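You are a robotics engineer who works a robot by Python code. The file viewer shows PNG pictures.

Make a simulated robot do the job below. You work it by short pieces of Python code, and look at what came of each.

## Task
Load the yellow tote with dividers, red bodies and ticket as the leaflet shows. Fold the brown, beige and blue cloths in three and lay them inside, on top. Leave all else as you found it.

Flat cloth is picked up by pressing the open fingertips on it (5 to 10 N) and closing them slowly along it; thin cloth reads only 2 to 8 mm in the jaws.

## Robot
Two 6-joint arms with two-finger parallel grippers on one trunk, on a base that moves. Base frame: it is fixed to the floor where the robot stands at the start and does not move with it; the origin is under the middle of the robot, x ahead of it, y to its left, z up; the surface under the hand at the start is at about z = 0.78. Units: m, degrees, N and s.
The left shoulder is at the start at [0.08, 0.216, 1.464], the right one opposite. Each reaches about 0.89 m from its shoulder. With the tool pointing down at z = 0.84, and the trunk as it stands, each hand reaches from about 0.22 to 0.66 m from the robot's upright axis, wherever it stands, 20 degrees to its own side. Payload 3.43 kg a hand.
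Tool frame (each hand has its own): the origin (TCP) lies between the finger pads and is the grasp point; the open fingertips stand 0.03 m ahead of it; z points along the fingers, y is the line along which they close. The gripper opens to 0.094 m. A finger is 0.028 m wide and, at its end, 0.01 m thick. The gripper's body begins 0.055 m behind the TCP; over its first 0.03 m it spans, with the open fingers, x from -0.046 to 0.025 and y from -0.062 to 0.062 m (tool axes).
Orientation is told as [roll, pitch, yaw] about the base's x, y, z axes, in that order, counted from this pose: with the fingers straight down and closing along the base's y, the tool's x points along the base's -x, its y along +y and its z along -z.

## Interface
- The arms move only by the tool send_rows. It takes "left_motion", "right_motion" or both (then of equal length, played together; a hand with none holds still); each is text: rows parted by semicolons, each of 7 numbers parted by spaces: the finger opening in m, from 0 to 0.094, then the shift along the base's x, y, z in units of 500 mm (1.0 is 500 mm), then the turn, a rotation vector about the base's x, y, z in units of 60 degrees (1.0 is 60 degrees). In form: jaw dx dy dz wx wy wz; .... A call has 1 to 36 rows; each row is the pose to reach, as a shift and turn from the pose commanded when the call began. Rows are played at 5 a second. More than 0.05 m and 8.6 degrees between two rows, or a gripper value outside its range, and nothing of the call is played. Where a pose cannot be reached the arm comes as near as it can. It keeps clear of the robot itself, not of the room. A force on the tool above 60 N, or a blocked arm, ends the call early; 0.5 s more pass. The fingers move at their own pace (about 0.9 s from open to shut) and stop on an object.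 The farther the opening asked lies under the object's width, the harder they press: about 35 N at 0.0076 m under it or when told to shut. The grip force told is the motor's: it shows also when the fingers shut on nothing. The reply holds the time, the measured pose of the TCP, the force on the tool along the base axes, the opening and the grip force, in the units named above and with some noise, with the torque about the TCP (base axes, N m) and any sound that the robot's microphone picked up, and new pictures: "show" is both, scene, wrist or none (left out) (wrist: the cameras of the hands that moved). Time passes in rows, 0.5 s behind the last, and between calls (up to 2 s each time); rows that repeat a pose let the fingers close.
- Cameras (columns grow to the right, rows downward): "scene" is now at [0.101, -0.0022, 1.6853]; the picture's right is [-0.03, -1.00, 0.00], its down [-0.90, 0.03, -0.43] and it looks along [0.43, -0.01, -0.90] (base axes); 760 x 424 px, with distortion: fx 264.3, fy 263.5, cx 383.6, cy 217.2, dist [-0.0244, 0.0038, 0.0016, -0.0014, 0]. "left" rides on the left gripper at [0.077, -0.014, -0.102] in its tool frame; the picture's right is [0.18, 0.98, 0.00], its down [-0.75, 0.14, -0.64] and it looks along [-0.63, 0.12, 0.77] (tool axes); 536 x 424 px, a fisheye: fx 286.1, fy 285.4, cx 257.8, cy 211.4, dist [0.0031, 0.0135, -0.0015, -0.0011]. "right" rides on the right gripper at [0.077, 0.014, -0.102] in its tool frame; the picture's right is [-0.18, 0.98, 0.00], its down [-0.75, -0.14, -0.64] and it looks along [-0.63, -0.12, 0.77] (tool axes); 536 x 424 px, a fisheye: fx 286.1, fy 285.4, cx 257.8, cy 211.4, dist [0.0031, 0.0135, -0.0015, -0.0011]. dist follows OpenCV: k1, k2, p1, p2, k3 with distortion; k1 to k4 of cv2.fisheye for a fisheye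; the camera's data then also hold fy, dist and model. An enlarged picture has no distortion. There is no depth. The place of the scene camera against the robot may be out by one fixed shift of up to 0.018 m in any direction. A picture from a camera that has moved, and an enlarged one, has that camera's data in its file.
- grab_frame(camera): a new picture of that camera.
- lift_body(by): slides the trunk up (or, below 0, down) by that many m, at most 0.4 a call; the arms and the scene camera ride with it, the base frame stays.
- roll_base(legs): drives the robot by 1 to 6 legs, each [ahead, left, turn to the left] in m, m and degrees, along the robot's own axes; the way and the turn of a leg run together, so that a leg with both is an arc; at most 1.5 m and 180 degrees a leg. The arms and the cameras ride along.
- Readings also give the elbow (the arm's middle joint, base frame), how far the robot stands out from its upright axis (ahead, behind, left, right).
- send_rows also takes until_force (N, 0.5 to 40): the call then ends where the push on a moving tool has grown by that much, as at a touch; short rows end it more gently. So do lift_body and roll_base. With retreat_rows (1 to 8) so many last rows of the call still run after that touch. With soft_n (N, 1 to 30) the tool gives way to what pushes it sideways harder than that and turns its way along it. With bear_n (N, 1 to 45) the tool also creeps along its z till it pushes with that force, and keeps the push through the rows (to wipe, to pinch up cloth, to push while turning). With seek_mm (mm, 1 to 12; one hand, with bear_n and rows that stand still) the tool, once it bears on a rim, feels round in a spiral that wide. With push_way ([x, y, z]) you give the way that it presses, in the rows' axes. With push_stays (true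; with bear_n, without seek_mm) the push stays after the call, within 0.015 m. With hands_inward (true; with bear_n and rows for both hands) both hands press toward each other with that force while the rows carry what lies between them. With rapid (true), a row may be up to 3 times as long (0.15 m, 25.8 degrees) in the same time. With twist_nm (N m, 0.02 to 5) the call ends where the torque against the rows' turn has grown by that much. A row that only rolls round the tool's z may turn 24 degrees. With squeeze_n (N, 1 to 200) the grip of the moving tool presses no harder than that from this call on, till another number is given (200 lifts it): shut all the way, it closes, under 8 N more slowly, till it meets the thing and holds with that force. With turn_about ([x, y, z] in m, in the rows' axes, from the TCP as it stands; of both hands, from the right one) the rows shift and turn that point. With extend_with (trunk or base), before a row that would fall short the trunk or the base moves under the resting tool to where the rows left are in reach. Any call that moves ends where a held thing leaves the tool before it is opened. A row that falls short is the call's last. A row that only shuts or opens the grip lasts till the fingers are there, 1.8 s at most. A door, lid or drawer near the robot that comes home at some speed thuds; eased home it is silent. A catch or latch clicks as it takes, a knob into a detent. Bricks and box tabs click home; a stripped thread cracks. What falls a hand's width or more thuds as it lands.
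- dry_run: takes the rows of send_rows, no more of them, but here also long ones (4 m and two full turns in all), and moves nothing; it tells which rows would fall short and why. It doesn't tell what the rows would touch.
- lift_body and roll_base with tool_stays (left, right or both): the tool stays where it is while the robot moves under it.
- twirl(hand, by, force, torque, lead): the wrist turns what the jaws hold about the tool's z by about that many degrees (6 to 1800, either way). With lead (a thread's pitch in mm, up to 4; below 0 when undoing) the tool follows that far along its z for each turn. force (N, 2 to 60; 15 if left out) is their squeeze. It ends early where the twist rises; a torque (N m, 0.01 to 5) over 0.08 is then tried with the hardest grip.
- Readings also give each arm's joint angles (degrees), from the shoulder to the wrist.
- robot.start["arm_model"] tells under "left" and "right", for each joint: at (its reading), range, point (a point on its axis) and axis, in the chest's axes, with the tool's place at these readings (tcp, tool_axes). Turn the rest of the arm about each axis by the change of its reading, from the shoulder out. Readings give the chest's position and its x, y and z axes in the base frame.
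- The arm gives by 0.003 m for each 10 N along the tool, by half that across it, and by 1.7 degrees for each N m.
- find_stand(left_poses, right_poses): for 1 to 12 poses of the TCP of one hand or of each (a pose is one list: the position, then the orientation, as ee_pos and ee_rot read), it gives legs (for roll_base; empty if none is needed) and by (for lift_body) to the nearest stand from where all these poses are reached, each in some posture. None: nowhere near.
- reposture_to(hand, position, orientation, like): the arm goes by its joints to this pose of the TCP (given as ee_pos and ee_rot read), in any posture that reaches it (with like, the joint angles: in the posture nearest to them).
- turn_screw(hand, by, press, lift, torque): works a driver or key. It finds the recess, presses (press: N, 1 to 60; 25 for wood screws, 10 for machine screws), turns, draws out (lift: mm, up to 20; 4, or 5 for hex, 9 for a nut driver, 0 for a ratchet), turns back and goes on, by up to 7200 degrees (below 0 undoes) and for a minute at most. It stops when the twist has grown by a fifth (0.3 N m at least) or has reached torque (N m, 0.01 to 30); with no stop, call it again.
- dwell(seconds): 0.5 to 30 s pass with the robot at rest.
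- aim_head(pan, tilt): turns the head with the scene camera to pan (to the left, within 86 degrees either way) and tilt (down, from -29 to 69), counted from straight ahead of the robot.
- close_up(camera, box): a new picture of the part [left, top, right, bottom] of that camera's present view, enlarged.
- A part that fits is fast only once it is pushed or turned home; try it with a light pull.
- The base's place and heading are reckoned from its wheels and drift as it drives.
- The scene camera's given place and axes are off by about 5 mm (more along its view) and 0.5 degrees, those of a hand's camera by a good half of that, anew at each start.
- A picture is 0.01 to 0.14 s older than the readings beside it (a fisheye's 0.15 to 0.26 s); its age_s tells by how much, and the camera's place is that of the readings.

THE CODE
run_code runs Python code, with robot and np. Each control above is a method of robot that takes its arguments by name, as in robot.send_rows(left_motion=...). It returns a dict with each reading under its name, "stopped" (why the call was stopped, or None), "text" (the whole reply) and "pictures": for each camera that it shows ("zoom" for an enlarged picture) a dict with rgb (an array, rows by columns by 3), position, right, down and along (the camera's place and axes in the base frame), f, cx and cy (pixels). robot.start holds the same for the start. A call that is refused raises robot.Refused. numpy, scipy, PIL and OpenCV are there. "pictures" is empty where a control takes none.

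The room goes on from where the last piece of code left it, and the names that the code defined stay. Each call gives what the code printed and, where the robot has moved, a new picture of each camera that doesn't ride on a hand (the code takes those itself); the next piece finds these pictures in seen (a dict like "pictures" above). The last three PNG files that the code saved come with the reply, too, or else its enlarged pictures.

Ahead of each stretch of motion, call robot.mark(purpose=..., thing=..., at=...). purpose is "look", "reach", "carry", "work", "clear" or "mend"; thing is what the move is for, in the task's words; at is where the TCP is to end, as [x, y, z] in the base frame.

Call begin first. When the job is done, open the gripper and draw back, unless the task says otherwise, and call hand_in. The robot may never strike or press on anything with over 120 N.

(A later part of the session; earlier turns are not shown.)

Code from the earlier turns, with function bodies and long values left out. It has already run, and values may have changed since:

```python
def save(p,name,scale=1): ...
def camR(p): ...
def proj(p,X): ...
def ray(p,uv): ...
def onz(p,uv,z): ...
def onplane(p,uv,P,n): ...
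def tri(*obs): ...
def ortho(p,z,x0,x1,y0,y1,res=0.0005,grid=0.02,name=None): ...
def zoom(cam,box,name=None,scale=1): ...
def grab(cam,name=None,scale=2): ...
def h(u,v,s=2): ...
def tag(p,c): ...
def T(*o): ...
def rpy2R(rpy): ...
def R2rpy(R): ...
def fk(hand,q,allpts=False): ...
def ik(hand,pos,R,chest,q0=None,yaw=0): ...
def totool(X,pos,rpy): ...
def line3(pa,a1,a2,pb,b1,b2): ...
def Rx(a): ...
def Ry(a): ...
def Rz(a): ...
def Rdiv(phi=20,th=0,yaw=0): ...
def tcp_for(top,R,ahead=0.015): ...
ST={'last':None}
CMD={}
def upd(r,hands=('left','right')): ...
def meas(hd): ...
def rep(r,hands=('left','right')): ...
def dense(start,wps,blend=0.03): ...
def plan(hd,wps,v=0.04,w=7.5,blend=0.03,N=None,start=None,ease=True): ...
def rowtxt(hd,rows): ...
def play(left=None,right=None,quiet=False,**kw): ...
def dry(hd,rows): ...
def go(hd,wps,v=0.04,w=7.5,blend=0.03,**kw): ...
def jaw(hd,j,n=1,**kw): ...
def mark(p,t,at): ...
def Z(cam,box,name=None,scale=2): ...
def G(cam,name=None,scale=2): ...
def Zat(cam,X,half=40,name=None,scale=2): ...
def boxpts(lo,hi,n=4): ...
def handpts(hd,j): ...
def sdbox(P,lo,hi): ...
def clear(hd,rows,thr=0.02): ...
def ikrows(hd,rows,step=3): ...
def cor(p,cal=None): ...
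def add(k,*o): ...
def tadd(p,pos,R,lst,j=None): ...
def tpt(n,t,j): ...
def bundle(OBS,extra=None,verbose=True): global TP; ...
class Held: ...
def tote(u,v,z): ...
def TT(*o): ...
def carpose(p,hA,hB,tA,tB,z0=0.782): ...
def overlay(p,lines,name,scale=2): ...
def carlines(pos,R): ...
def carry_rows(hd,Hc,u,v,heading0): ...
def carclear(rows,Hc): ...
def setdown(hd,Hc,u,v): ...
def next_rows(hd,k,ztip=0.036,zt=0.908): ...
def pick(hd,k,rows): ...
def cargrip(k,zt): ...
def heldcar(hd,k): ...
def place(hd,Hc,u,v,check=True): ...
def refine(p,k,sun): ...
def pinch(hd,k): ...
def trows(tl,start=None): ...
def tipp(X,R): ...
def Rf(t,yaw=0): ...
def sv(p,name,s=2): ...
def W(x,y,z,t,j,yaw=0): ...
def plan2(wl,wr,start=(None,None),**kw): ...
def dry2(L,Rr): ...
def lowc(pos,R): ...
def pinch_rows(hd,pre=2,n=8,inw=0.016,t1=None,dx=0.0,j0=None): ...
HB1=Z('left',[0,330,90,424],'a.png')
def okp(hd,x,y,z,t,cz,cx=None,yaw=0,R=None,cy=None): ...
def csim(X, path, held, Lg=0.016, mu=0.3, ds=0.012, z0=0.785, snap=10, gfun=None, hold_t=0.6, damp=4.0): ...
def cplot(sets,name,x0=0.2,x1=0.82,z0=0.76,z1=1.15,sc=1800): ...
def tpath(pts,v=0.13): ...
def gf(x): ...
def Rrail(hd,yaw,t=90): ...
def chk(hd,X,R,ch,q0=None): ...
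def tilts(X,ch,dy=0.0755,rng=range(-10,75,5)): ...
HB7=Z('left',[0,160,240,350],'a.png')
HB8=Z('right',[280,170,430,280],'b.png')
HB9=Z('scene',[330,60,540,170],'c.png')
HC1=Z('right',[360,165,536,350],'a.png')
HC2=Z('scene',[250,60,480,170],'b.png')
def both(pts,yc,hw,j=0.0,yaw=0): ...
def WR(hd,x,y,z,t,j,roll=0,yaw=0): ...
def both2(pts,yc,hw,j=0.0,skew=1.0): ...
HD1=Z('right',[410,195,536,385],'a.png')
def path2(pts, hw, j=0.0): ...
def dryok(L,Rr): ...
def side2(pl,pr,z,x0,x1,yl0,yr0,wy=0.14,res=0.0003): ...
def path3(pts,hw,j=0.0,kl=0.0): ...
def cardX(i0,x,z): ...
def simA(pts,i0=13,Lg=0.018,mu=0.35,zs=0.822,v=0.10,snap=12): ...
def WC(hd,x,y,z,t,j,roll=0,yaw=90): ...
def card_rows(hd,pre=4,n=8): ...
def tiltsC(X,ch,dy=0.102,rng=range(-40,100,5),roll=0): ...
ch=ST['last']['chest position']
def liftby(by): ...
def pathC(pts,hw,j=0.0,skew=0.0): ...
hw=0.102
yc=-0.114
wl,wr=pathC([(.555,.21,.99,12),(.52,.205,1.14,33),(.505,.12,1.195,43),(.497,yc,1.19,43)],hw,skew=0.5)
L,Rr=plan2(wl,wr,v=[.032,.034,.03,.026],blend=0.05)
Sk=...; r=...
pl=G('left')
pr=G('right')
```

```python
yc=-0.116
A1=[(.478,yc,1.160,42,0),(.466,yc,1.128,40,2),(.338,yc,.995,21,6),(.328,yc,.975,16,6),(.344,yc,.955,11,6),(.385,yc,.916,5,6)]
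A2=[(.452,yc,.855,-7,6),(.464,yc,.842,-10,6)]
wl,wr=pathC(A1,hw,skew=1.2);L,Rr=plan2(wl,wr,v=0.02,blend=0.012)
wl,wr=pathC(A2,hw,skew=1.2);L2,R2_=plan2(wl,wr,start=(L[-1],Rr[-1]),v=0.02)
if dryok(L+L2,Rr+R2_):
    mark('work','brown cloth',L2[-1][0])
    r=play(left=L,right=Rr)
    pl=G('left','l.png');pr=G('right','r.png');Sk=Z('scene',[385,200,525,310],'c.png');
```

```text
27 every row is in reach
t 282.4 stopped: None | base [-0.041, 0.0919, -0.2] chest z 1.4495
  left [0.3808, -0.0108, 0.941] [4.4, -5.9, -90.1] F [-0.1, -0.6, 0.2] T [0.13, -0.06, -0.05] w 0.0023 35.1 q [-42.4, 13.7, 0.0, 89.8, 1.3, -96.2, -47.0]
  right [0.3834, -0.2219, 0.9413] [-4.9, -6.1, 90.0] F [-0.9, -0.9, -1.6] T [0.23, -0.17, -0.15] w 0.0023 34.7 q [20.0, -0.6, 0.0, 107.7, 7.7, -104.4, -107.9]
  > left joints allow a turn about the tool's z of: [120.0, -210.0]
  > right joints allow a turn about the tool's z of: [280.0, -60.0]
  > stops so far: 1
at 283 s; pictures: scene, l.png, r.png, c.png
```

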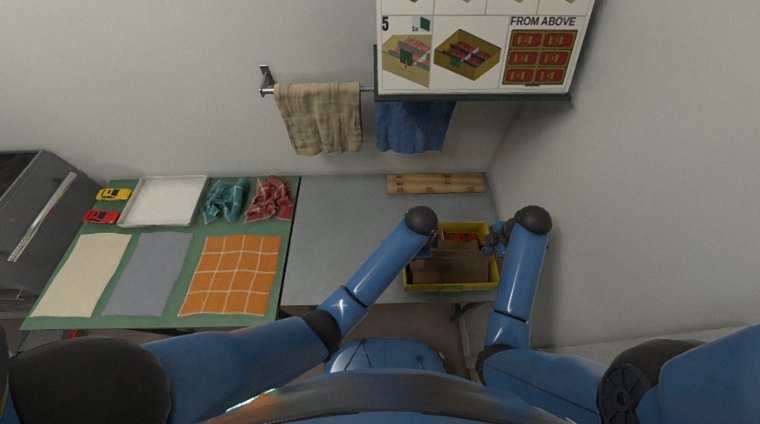

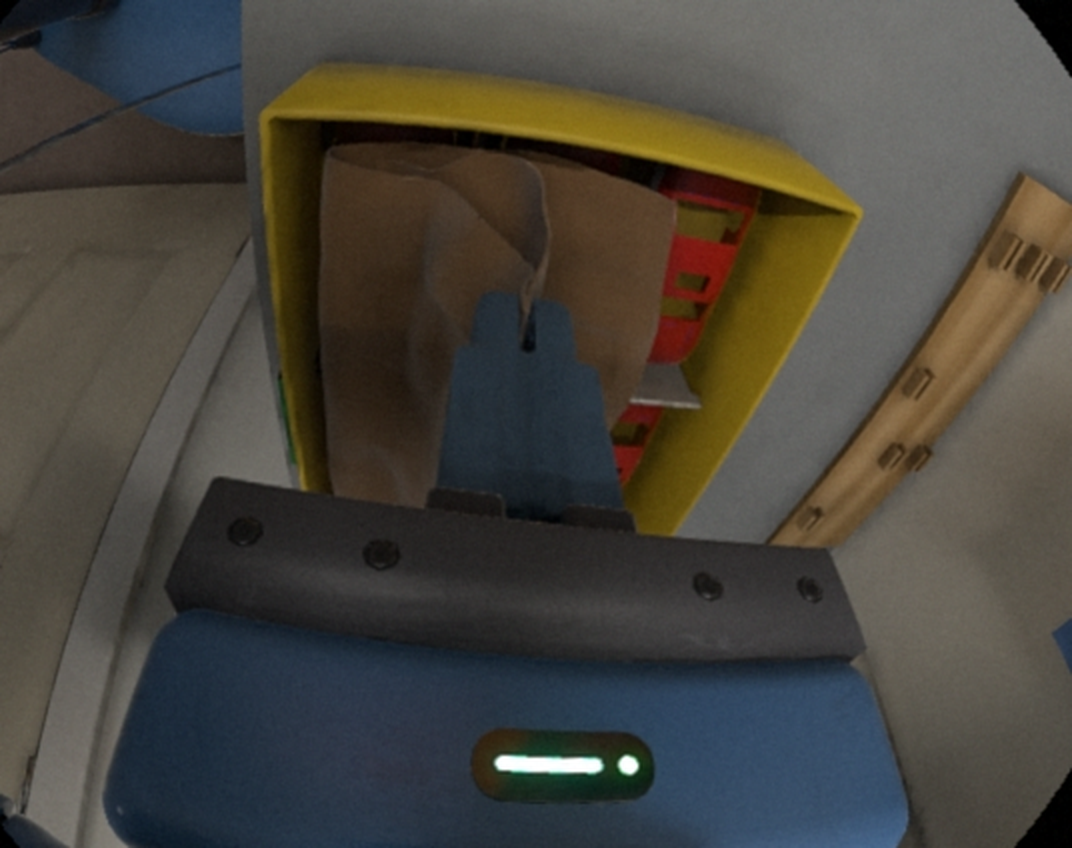

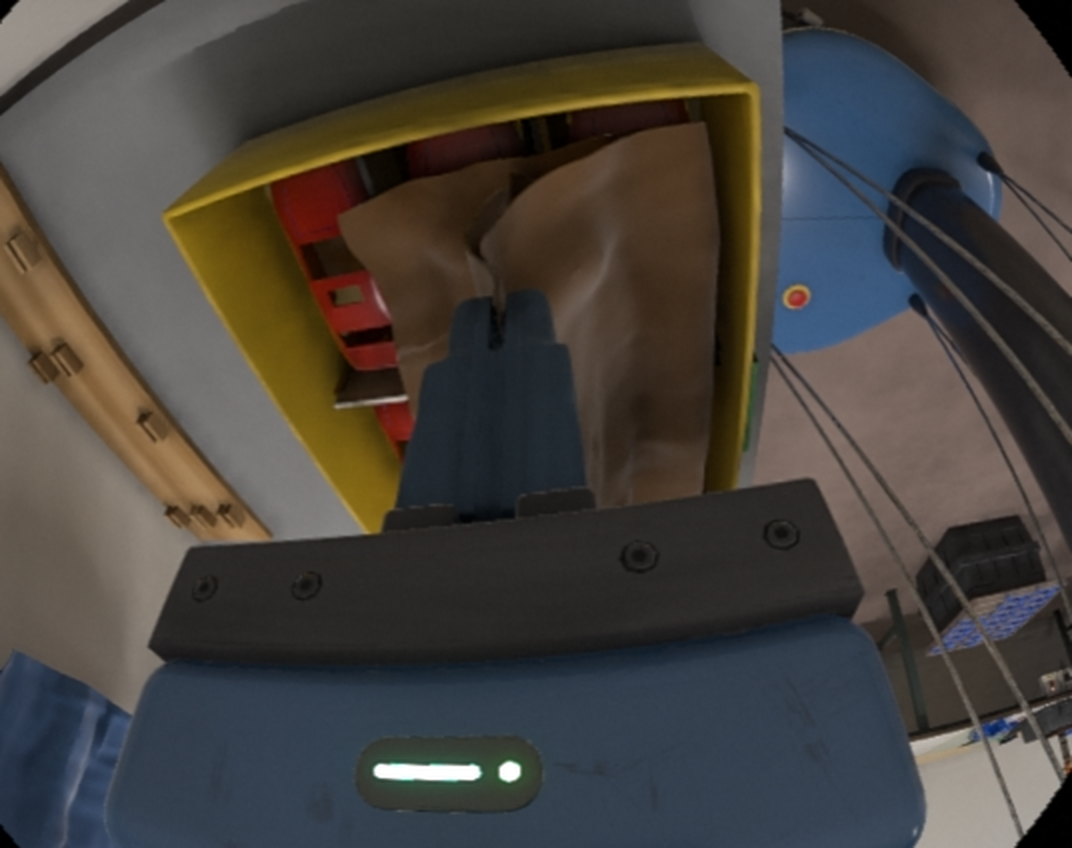

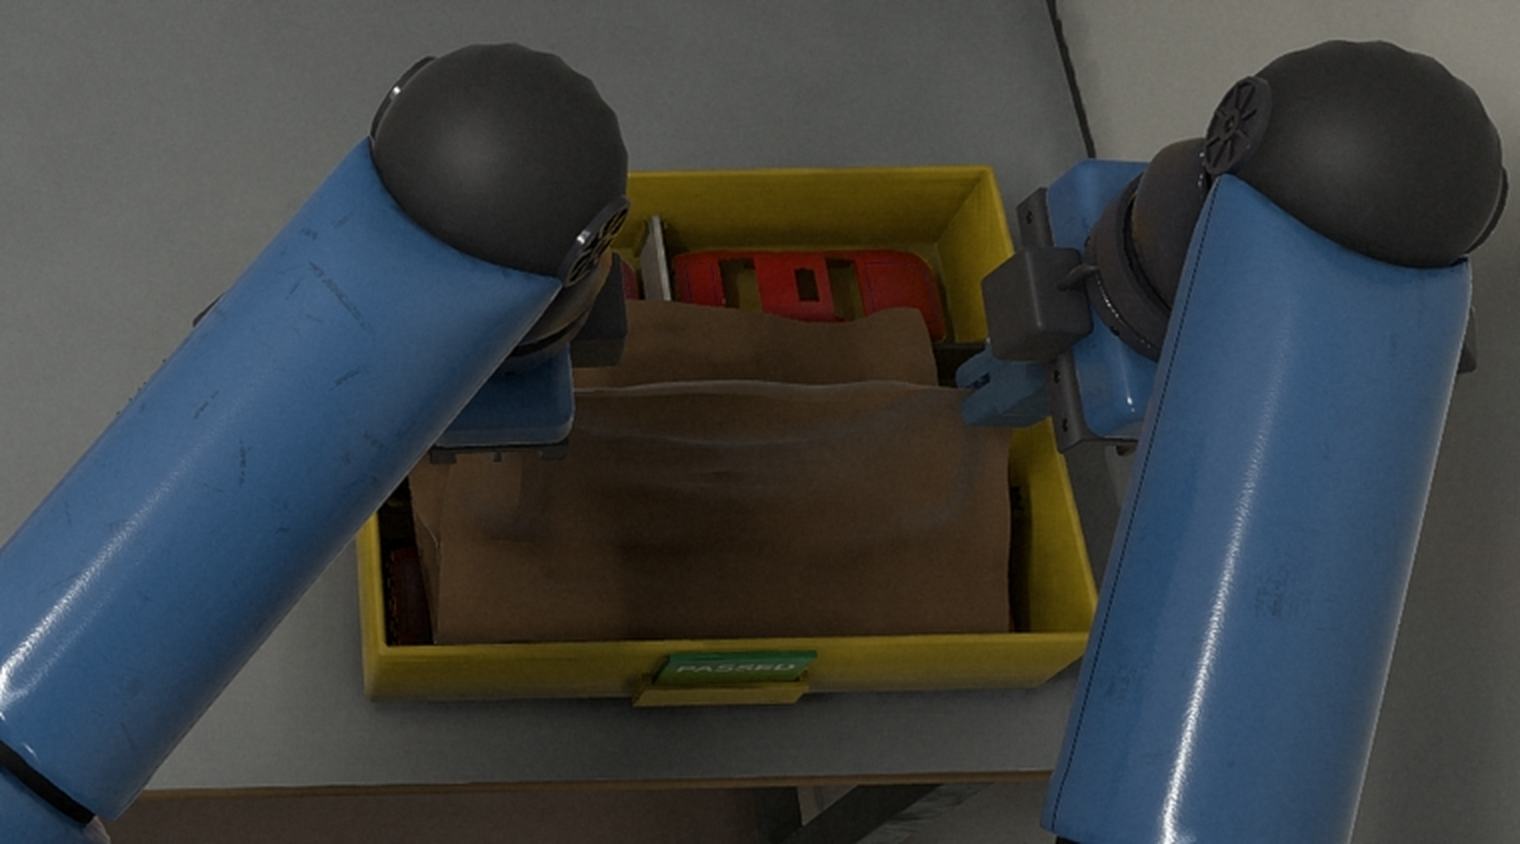

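```python
za=Z('left',[145,50,355,190],'a.png');zb=Z('right',[160,40,380,190],'b.png')
pl=G('left');pr=G('right')
print('L',[onz(cor(pl),h(*q),z).round(3) for q,z in [((327,155),.828),((675,202),.82),((630,400),.823)]])
print('R',[onz(cor(pr),h(*q),z).round(3) for q,z in [((705,126),.828),((340,216),.82),((402,385),.823)]])
```

```text
L [array([0.311, 0.003, 0.828]), array([0.453, 0.002, 0.82 ]), array([ 0.469, -0.111,  0.823])]
R [array([ 0.314, -0.243,  0.828]), array([ 0.466, -0.224,  0.82 ]), array([ 0.469, -0.125,  0.823])]
at 283 s; pictures: a.png, b.png
```

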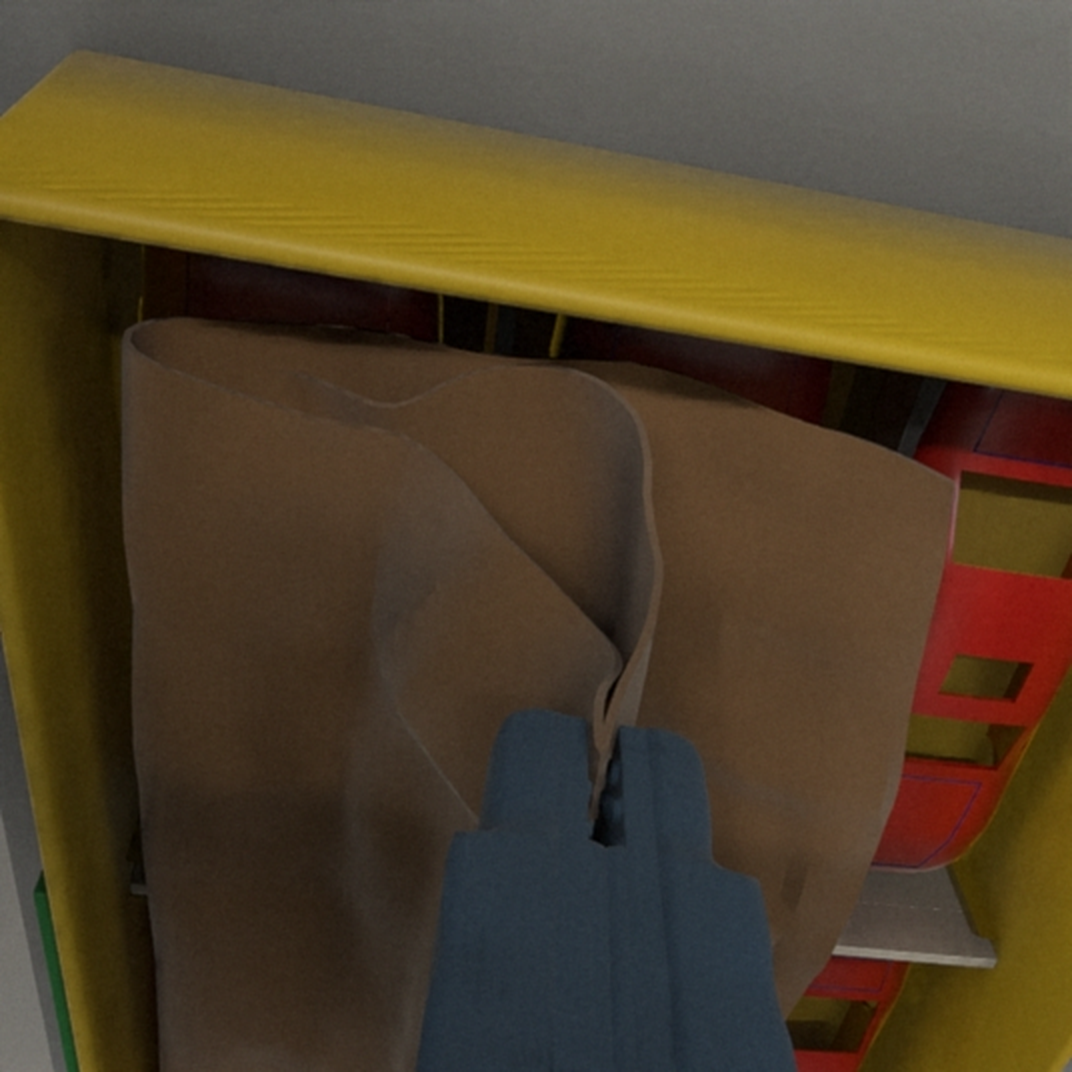

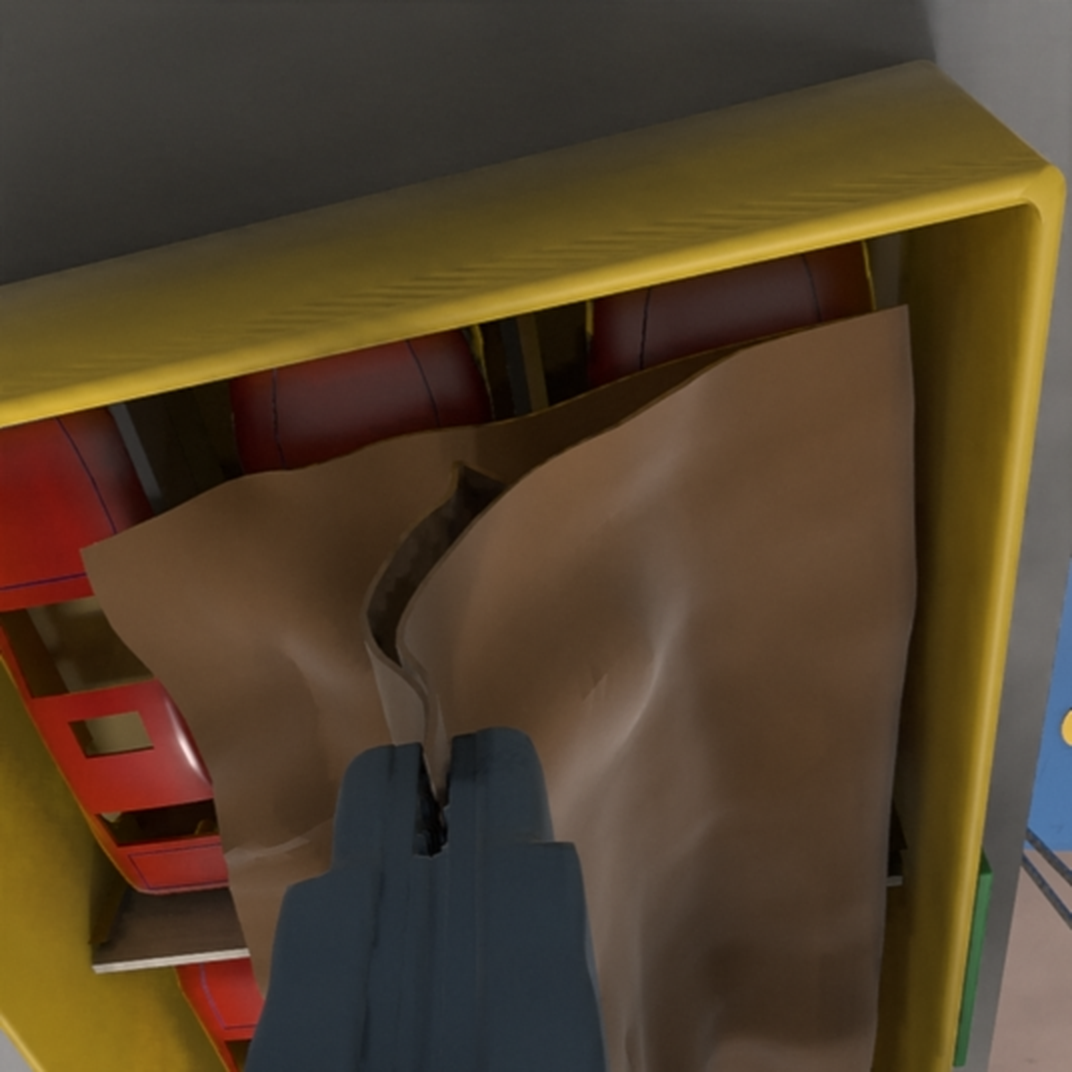

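```python
A2=[(.438,yc,.862,-6,6),(.453,yc,.840,-11,6)]
wl,wr=pathC(A2,hw,skew=1.2);L2,R2_=plan2(wl,wr,v=0.018)
if dryok(L2,R2_):
    mark('work','brown cloth',L2[-1][0])
    r=play(left=L2,right=R2_)
    pl=G('left','l.png');pr=G('right','r.png');Sk=Z('scene',[385,200,525,310],'c.png');
```

```text
8 every row is in reach
t 284.7 stopped: None | base [-0.041, 0.0919, -0.2] chest z 1.4495
  left [0.4563, -0.0111, 0.8647] [-11.4, -6.1, -89.8] F [1.2, -1.1, 0.1] T [0.16, 0.03, -0.26] w 0.0023 34.9 q [-32.9, 36.6, 0.0, 38.8, 11.4, -81.8, -59.5]
  right [0.4597, -0.2215, 0.8644] [11.2, -6.1, 90.2] F [-0.6, -1.7, 0.2] T [0.25, -0.27, -0.13] w 0.0023 35.4 q [14.3, 20.3, 0.0, 65.8, 3.0, -98.5, -105.2]
  > left joints allow a turn about the tool's z of: [110.0, -230.0]
  > right joints allow a turn about the tool's z of: [270.0, -60.0]
  > stops so far: 1
at 285 s; pictures: scene, l.png, r.png, c.png
```

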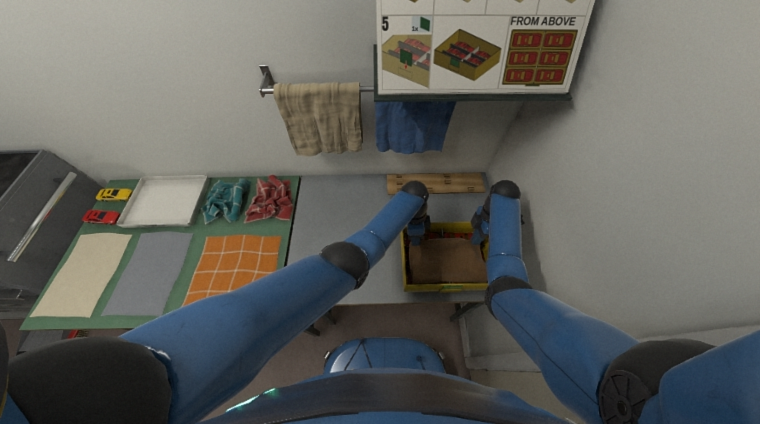

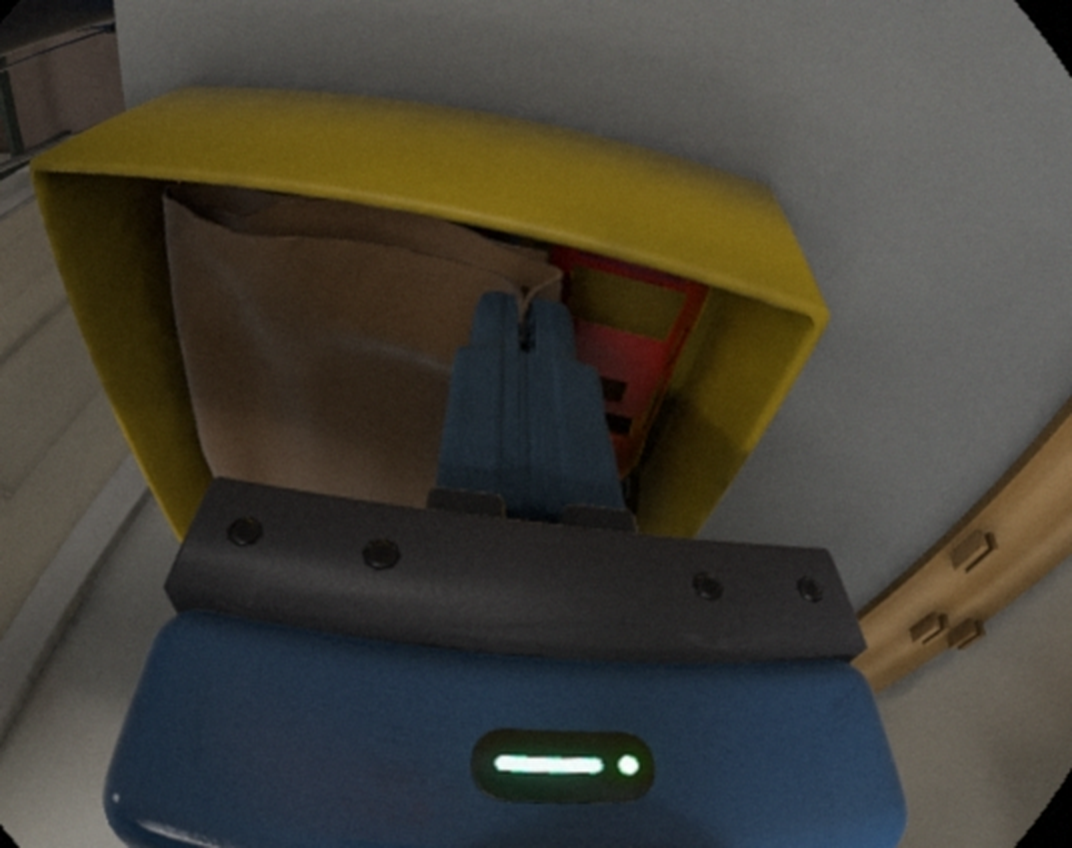

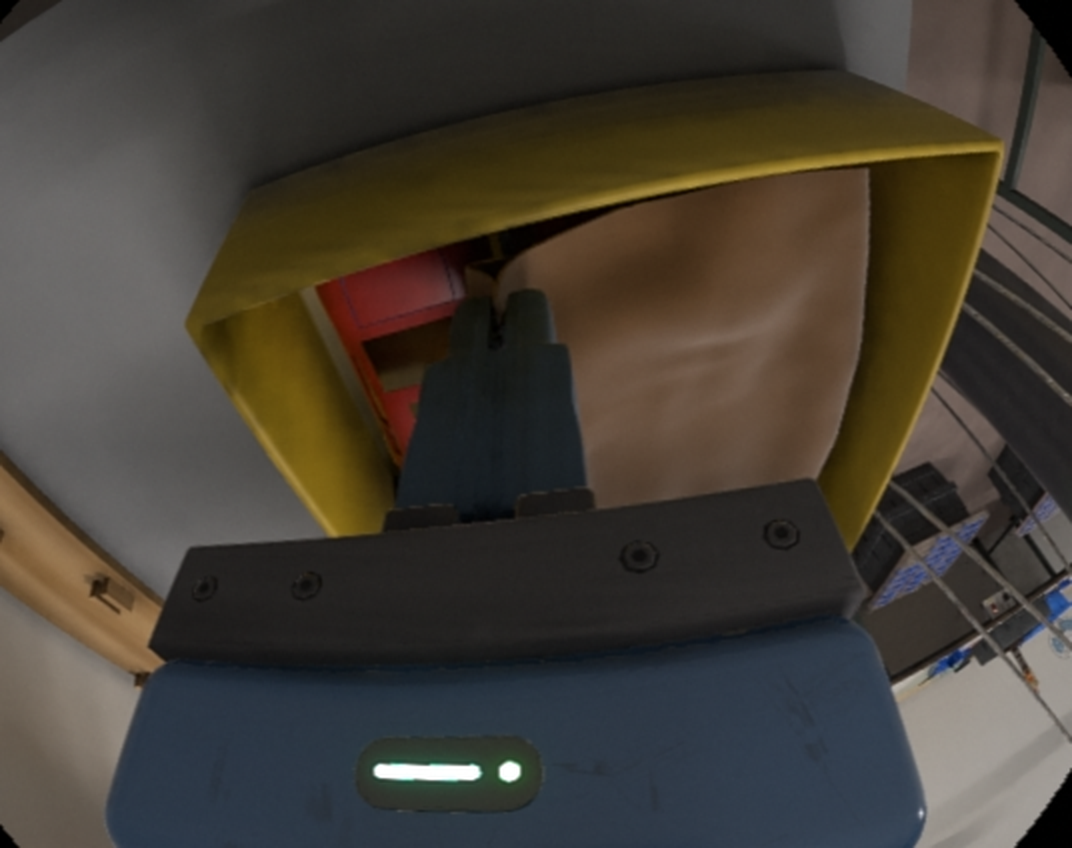

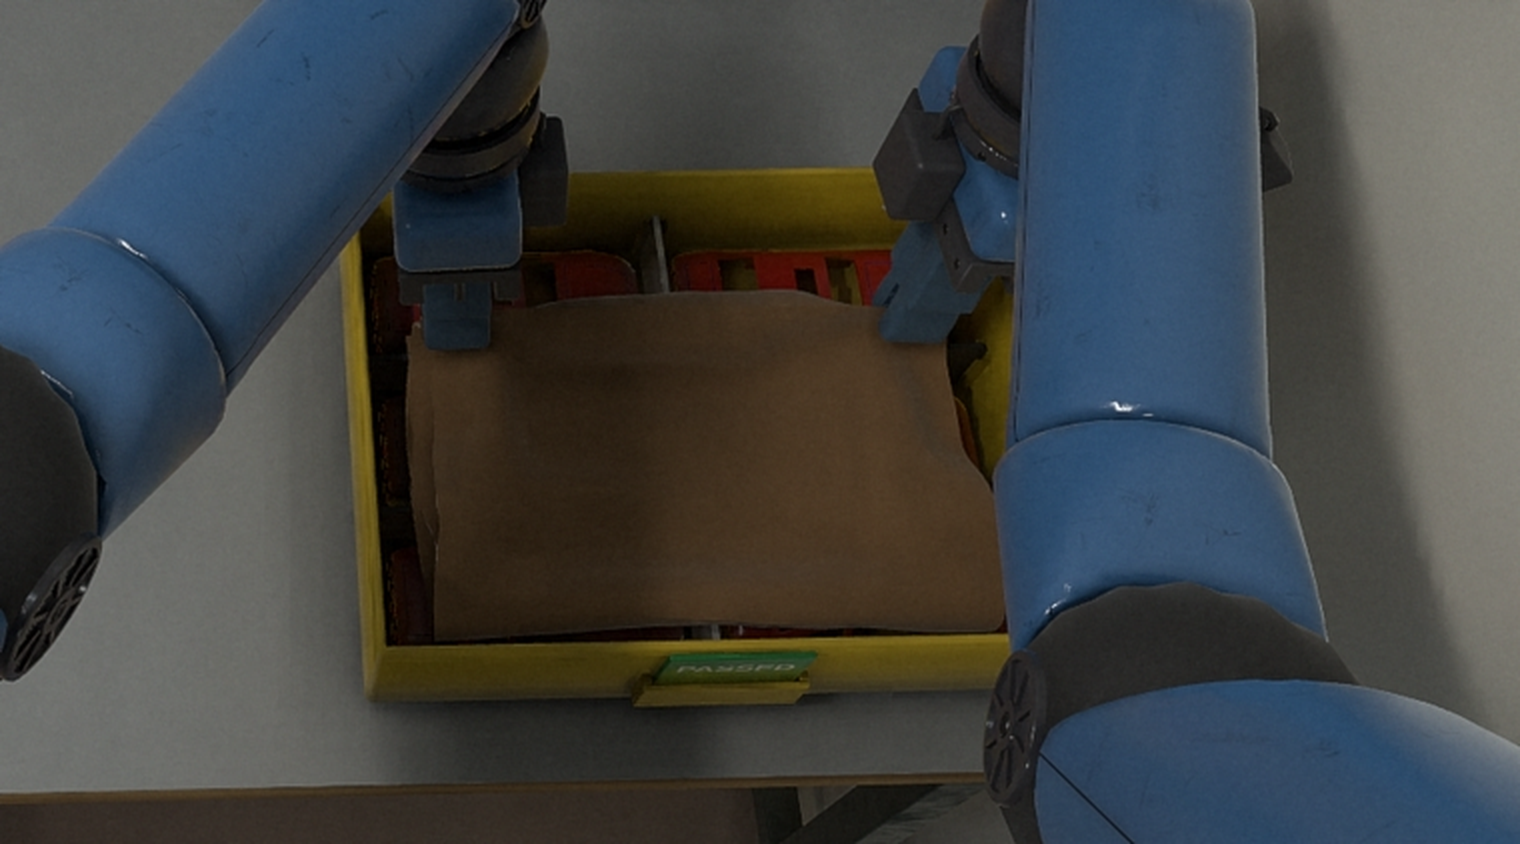

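```python
print('front BR',TT((HC2,741,645),(HD1,434,113),(HC1,81,260)))
print('back BR',TT((HC2,744,598),(HD1,427,131),(HC1,72,288)))
print('front BL',TT((HC2,312,679),(HD1,648,39)))
print('rail end',TT((HC2,66,240),(HD1,972,290)))
print('blue front BL',TT((HB1,531,205),(HB7,0,0)) if 0 else '')
sv(HB7,'a.png');sv(HB8,'b.png');sv(HB9,'c.png')
```

```text
front BR (array([0.7208, 0.1674, 1.0044]), [0.001, 0.0012, 0.0018])
back BR (array([0.7449, 0.1663, 1.0127]), [0.0005, 0.0016, 0.0012])
front BL (array([0.7096, 0.3892, 0.9925]), [0.0013, 0.0013])
rail end (array([0.7148, 0.4187, 1.2326]), [0.0002, 0.0002])
blue front BL
at 285 s; pictures: a.png, b.png, c.png
```

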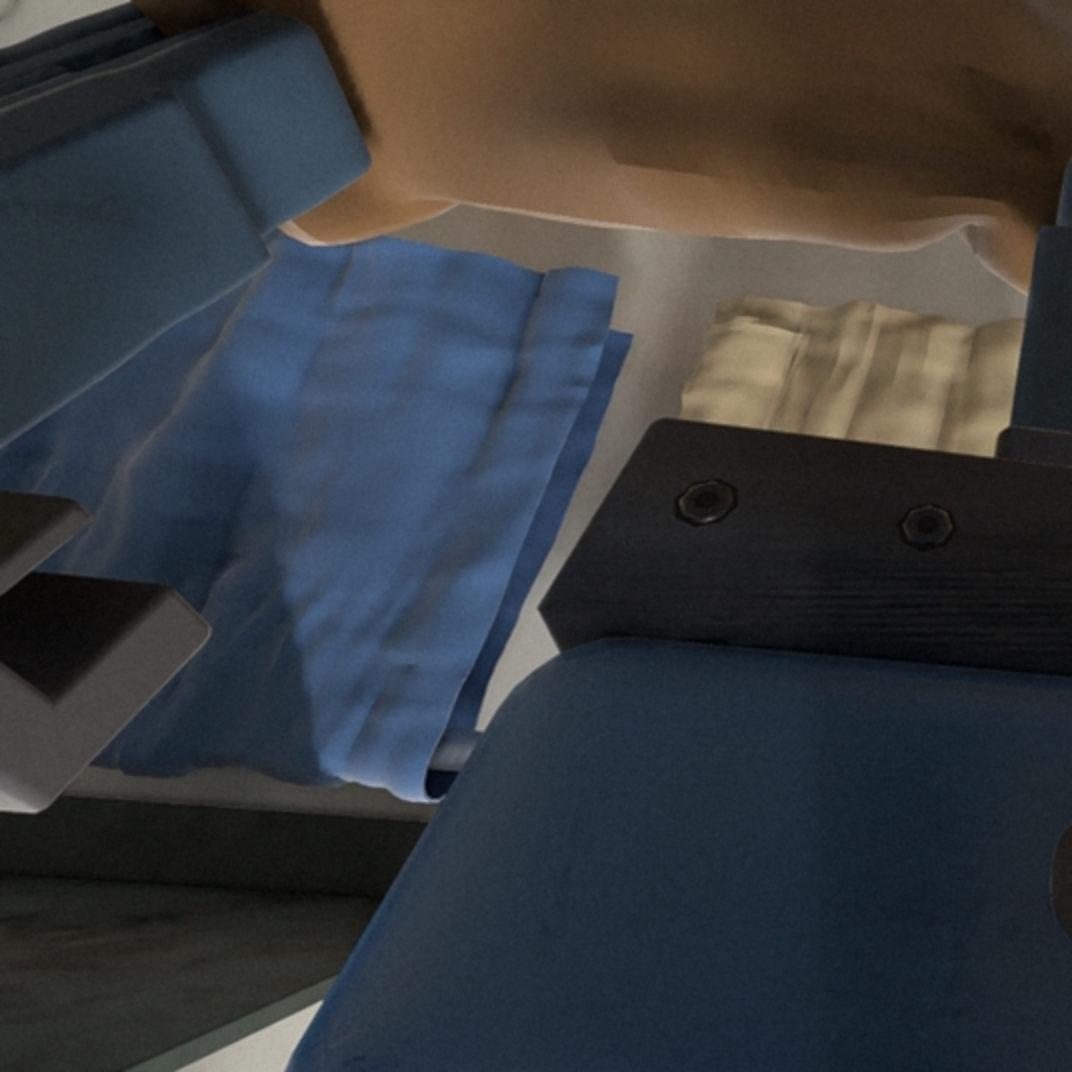

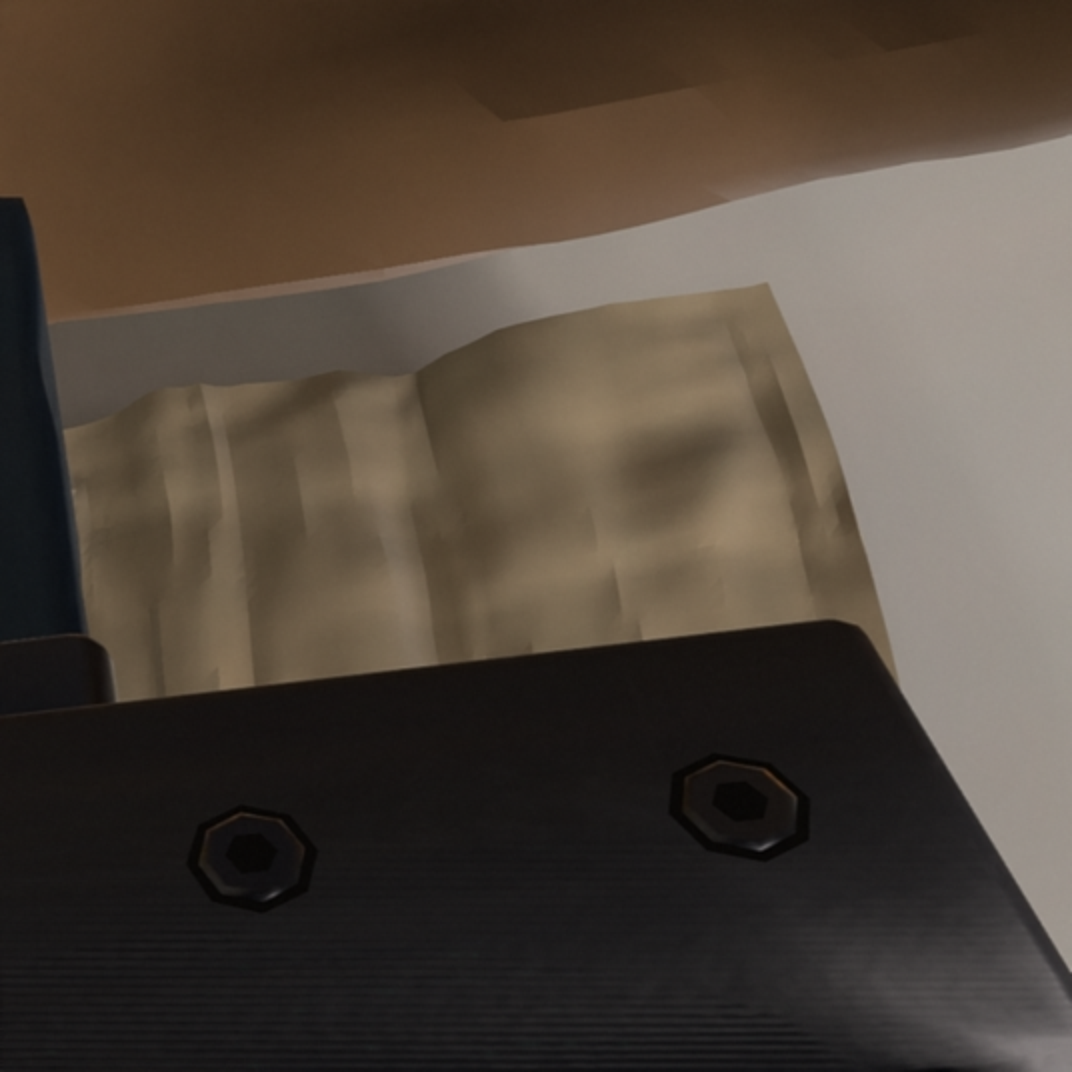

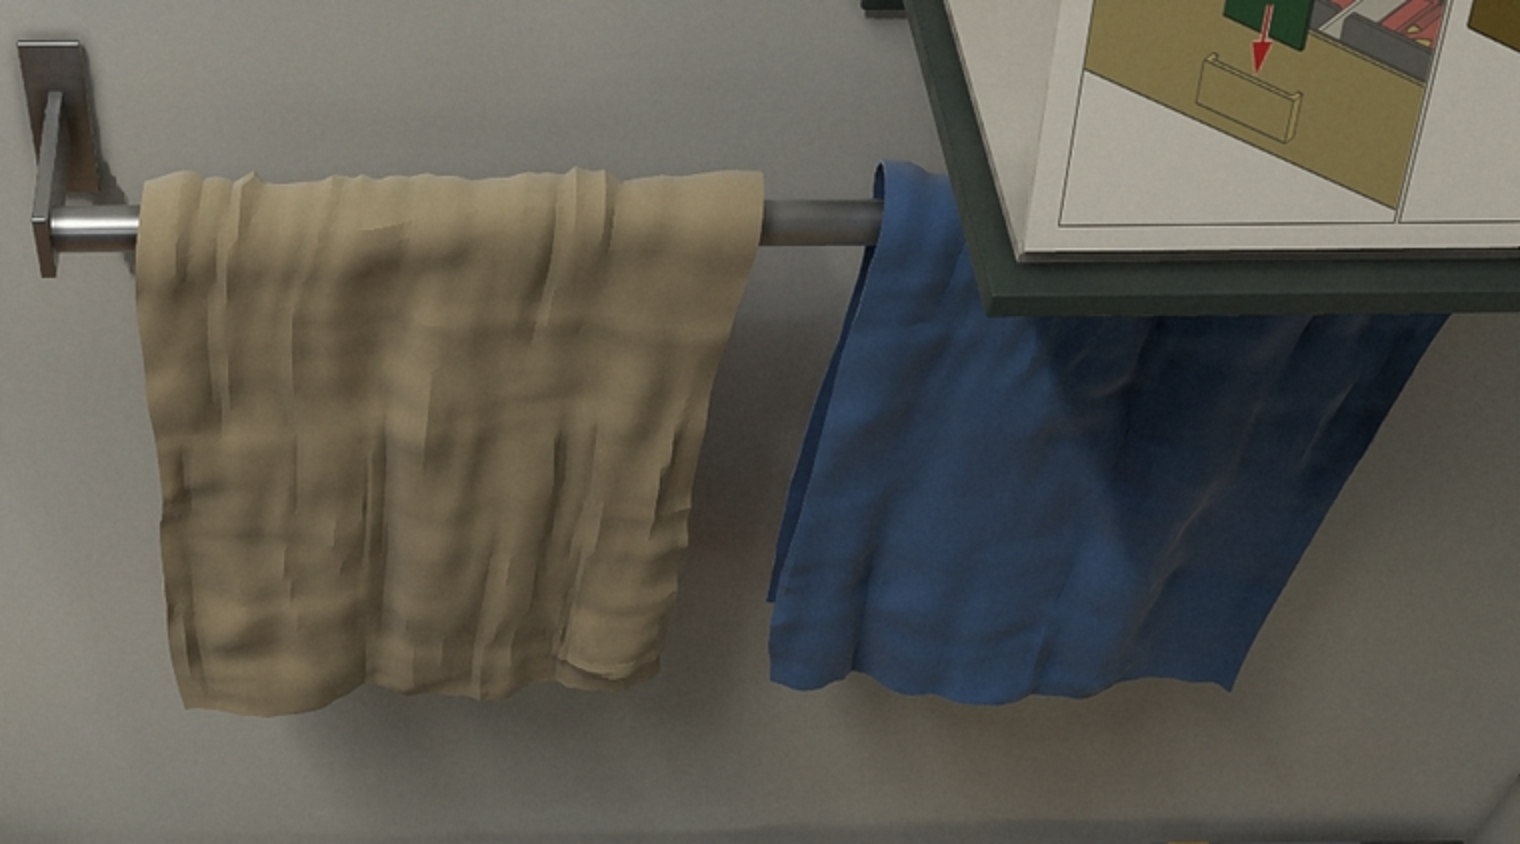

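```python
def WRl(hd,x,y,z,j,psi=52,t=76):
    R=Rz(-psi if hd=='left' else psi)@Rf(t); return (tipp([x,y,z],R),R,j)
wl,wr=pathC([(.456,yc,.842,-11,6)],hw,0.018,1.2);L=[list(wl[0])]*3;Rr=[list(wr[0])]*3
wl,wr=pathC([(.468,yc,.858,-8,6),(.476,yc,.885,-3,6)],hw,0.018,1.2)
L1,R1_=plan2(wl,wr,start=(L[-1],Rr[-1]),v=0.014,ease=False)
wl=[WRl('left',.50,.05,.97,.03,80,18),WRl('left',.58,.25,1.09,.04,62,55)];wr=[WRl('right',.50,-.17,.97,.03,80,18),WRl('right',.58,.0,1.09,.04,62,55)]
L2,R2_=plan2(wl,wr,start=(L1[-1],R1_[-1]),v=0.036,w=8)
if dryok(L+L1+L2,Rr+R1_+R2_):
    mark('clear','brown cloth',L1[-1][0]);r=play(left=L+L1,right=Rr+R1_,quiet=True)
    mark('reach','beige cloth',L2[-1][0]);r=play(left=L2,right=R2_)
    Sk=Z('scene',[385,200,525,310],'c.png');pl=G('left','l.png');pr=G('right','r.png')
```

```text
19 every row is in reach
t 289.4 stopped: None | base [-0.041, 0.0919, -0.2] chest z 1.4495
  left [0.5683, 0.2721, 1.1031] [-0.2, -55.0, -62.1] F [3.6, -0.2, 2.8] T [0.41, 0.3, -0.67] w 0.0383 0.0 q [14.4, 20.0, 0.0, 94.7, 52.9, -93.8, -62.1]
  right [0.5668, -0.0219, 1.1024] [-0.2, -55.1, 62.4] F [-0.4, 0.9, -3.4] T [0.23, -0.26, -0.28] w 0.0389 0.0 q [5.7, 18.2, 0.0, 97.2, 49.6, -88.3, -57.1]
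  > left joints allow a turn about the tool's z of: [110.0, -230.0]
  > right joints allow a turn about the tool's z of: [230.0, -110.0]
  > stops so far: 1
at 289 s; pictures: scene, c.png, l.png, r.png
```

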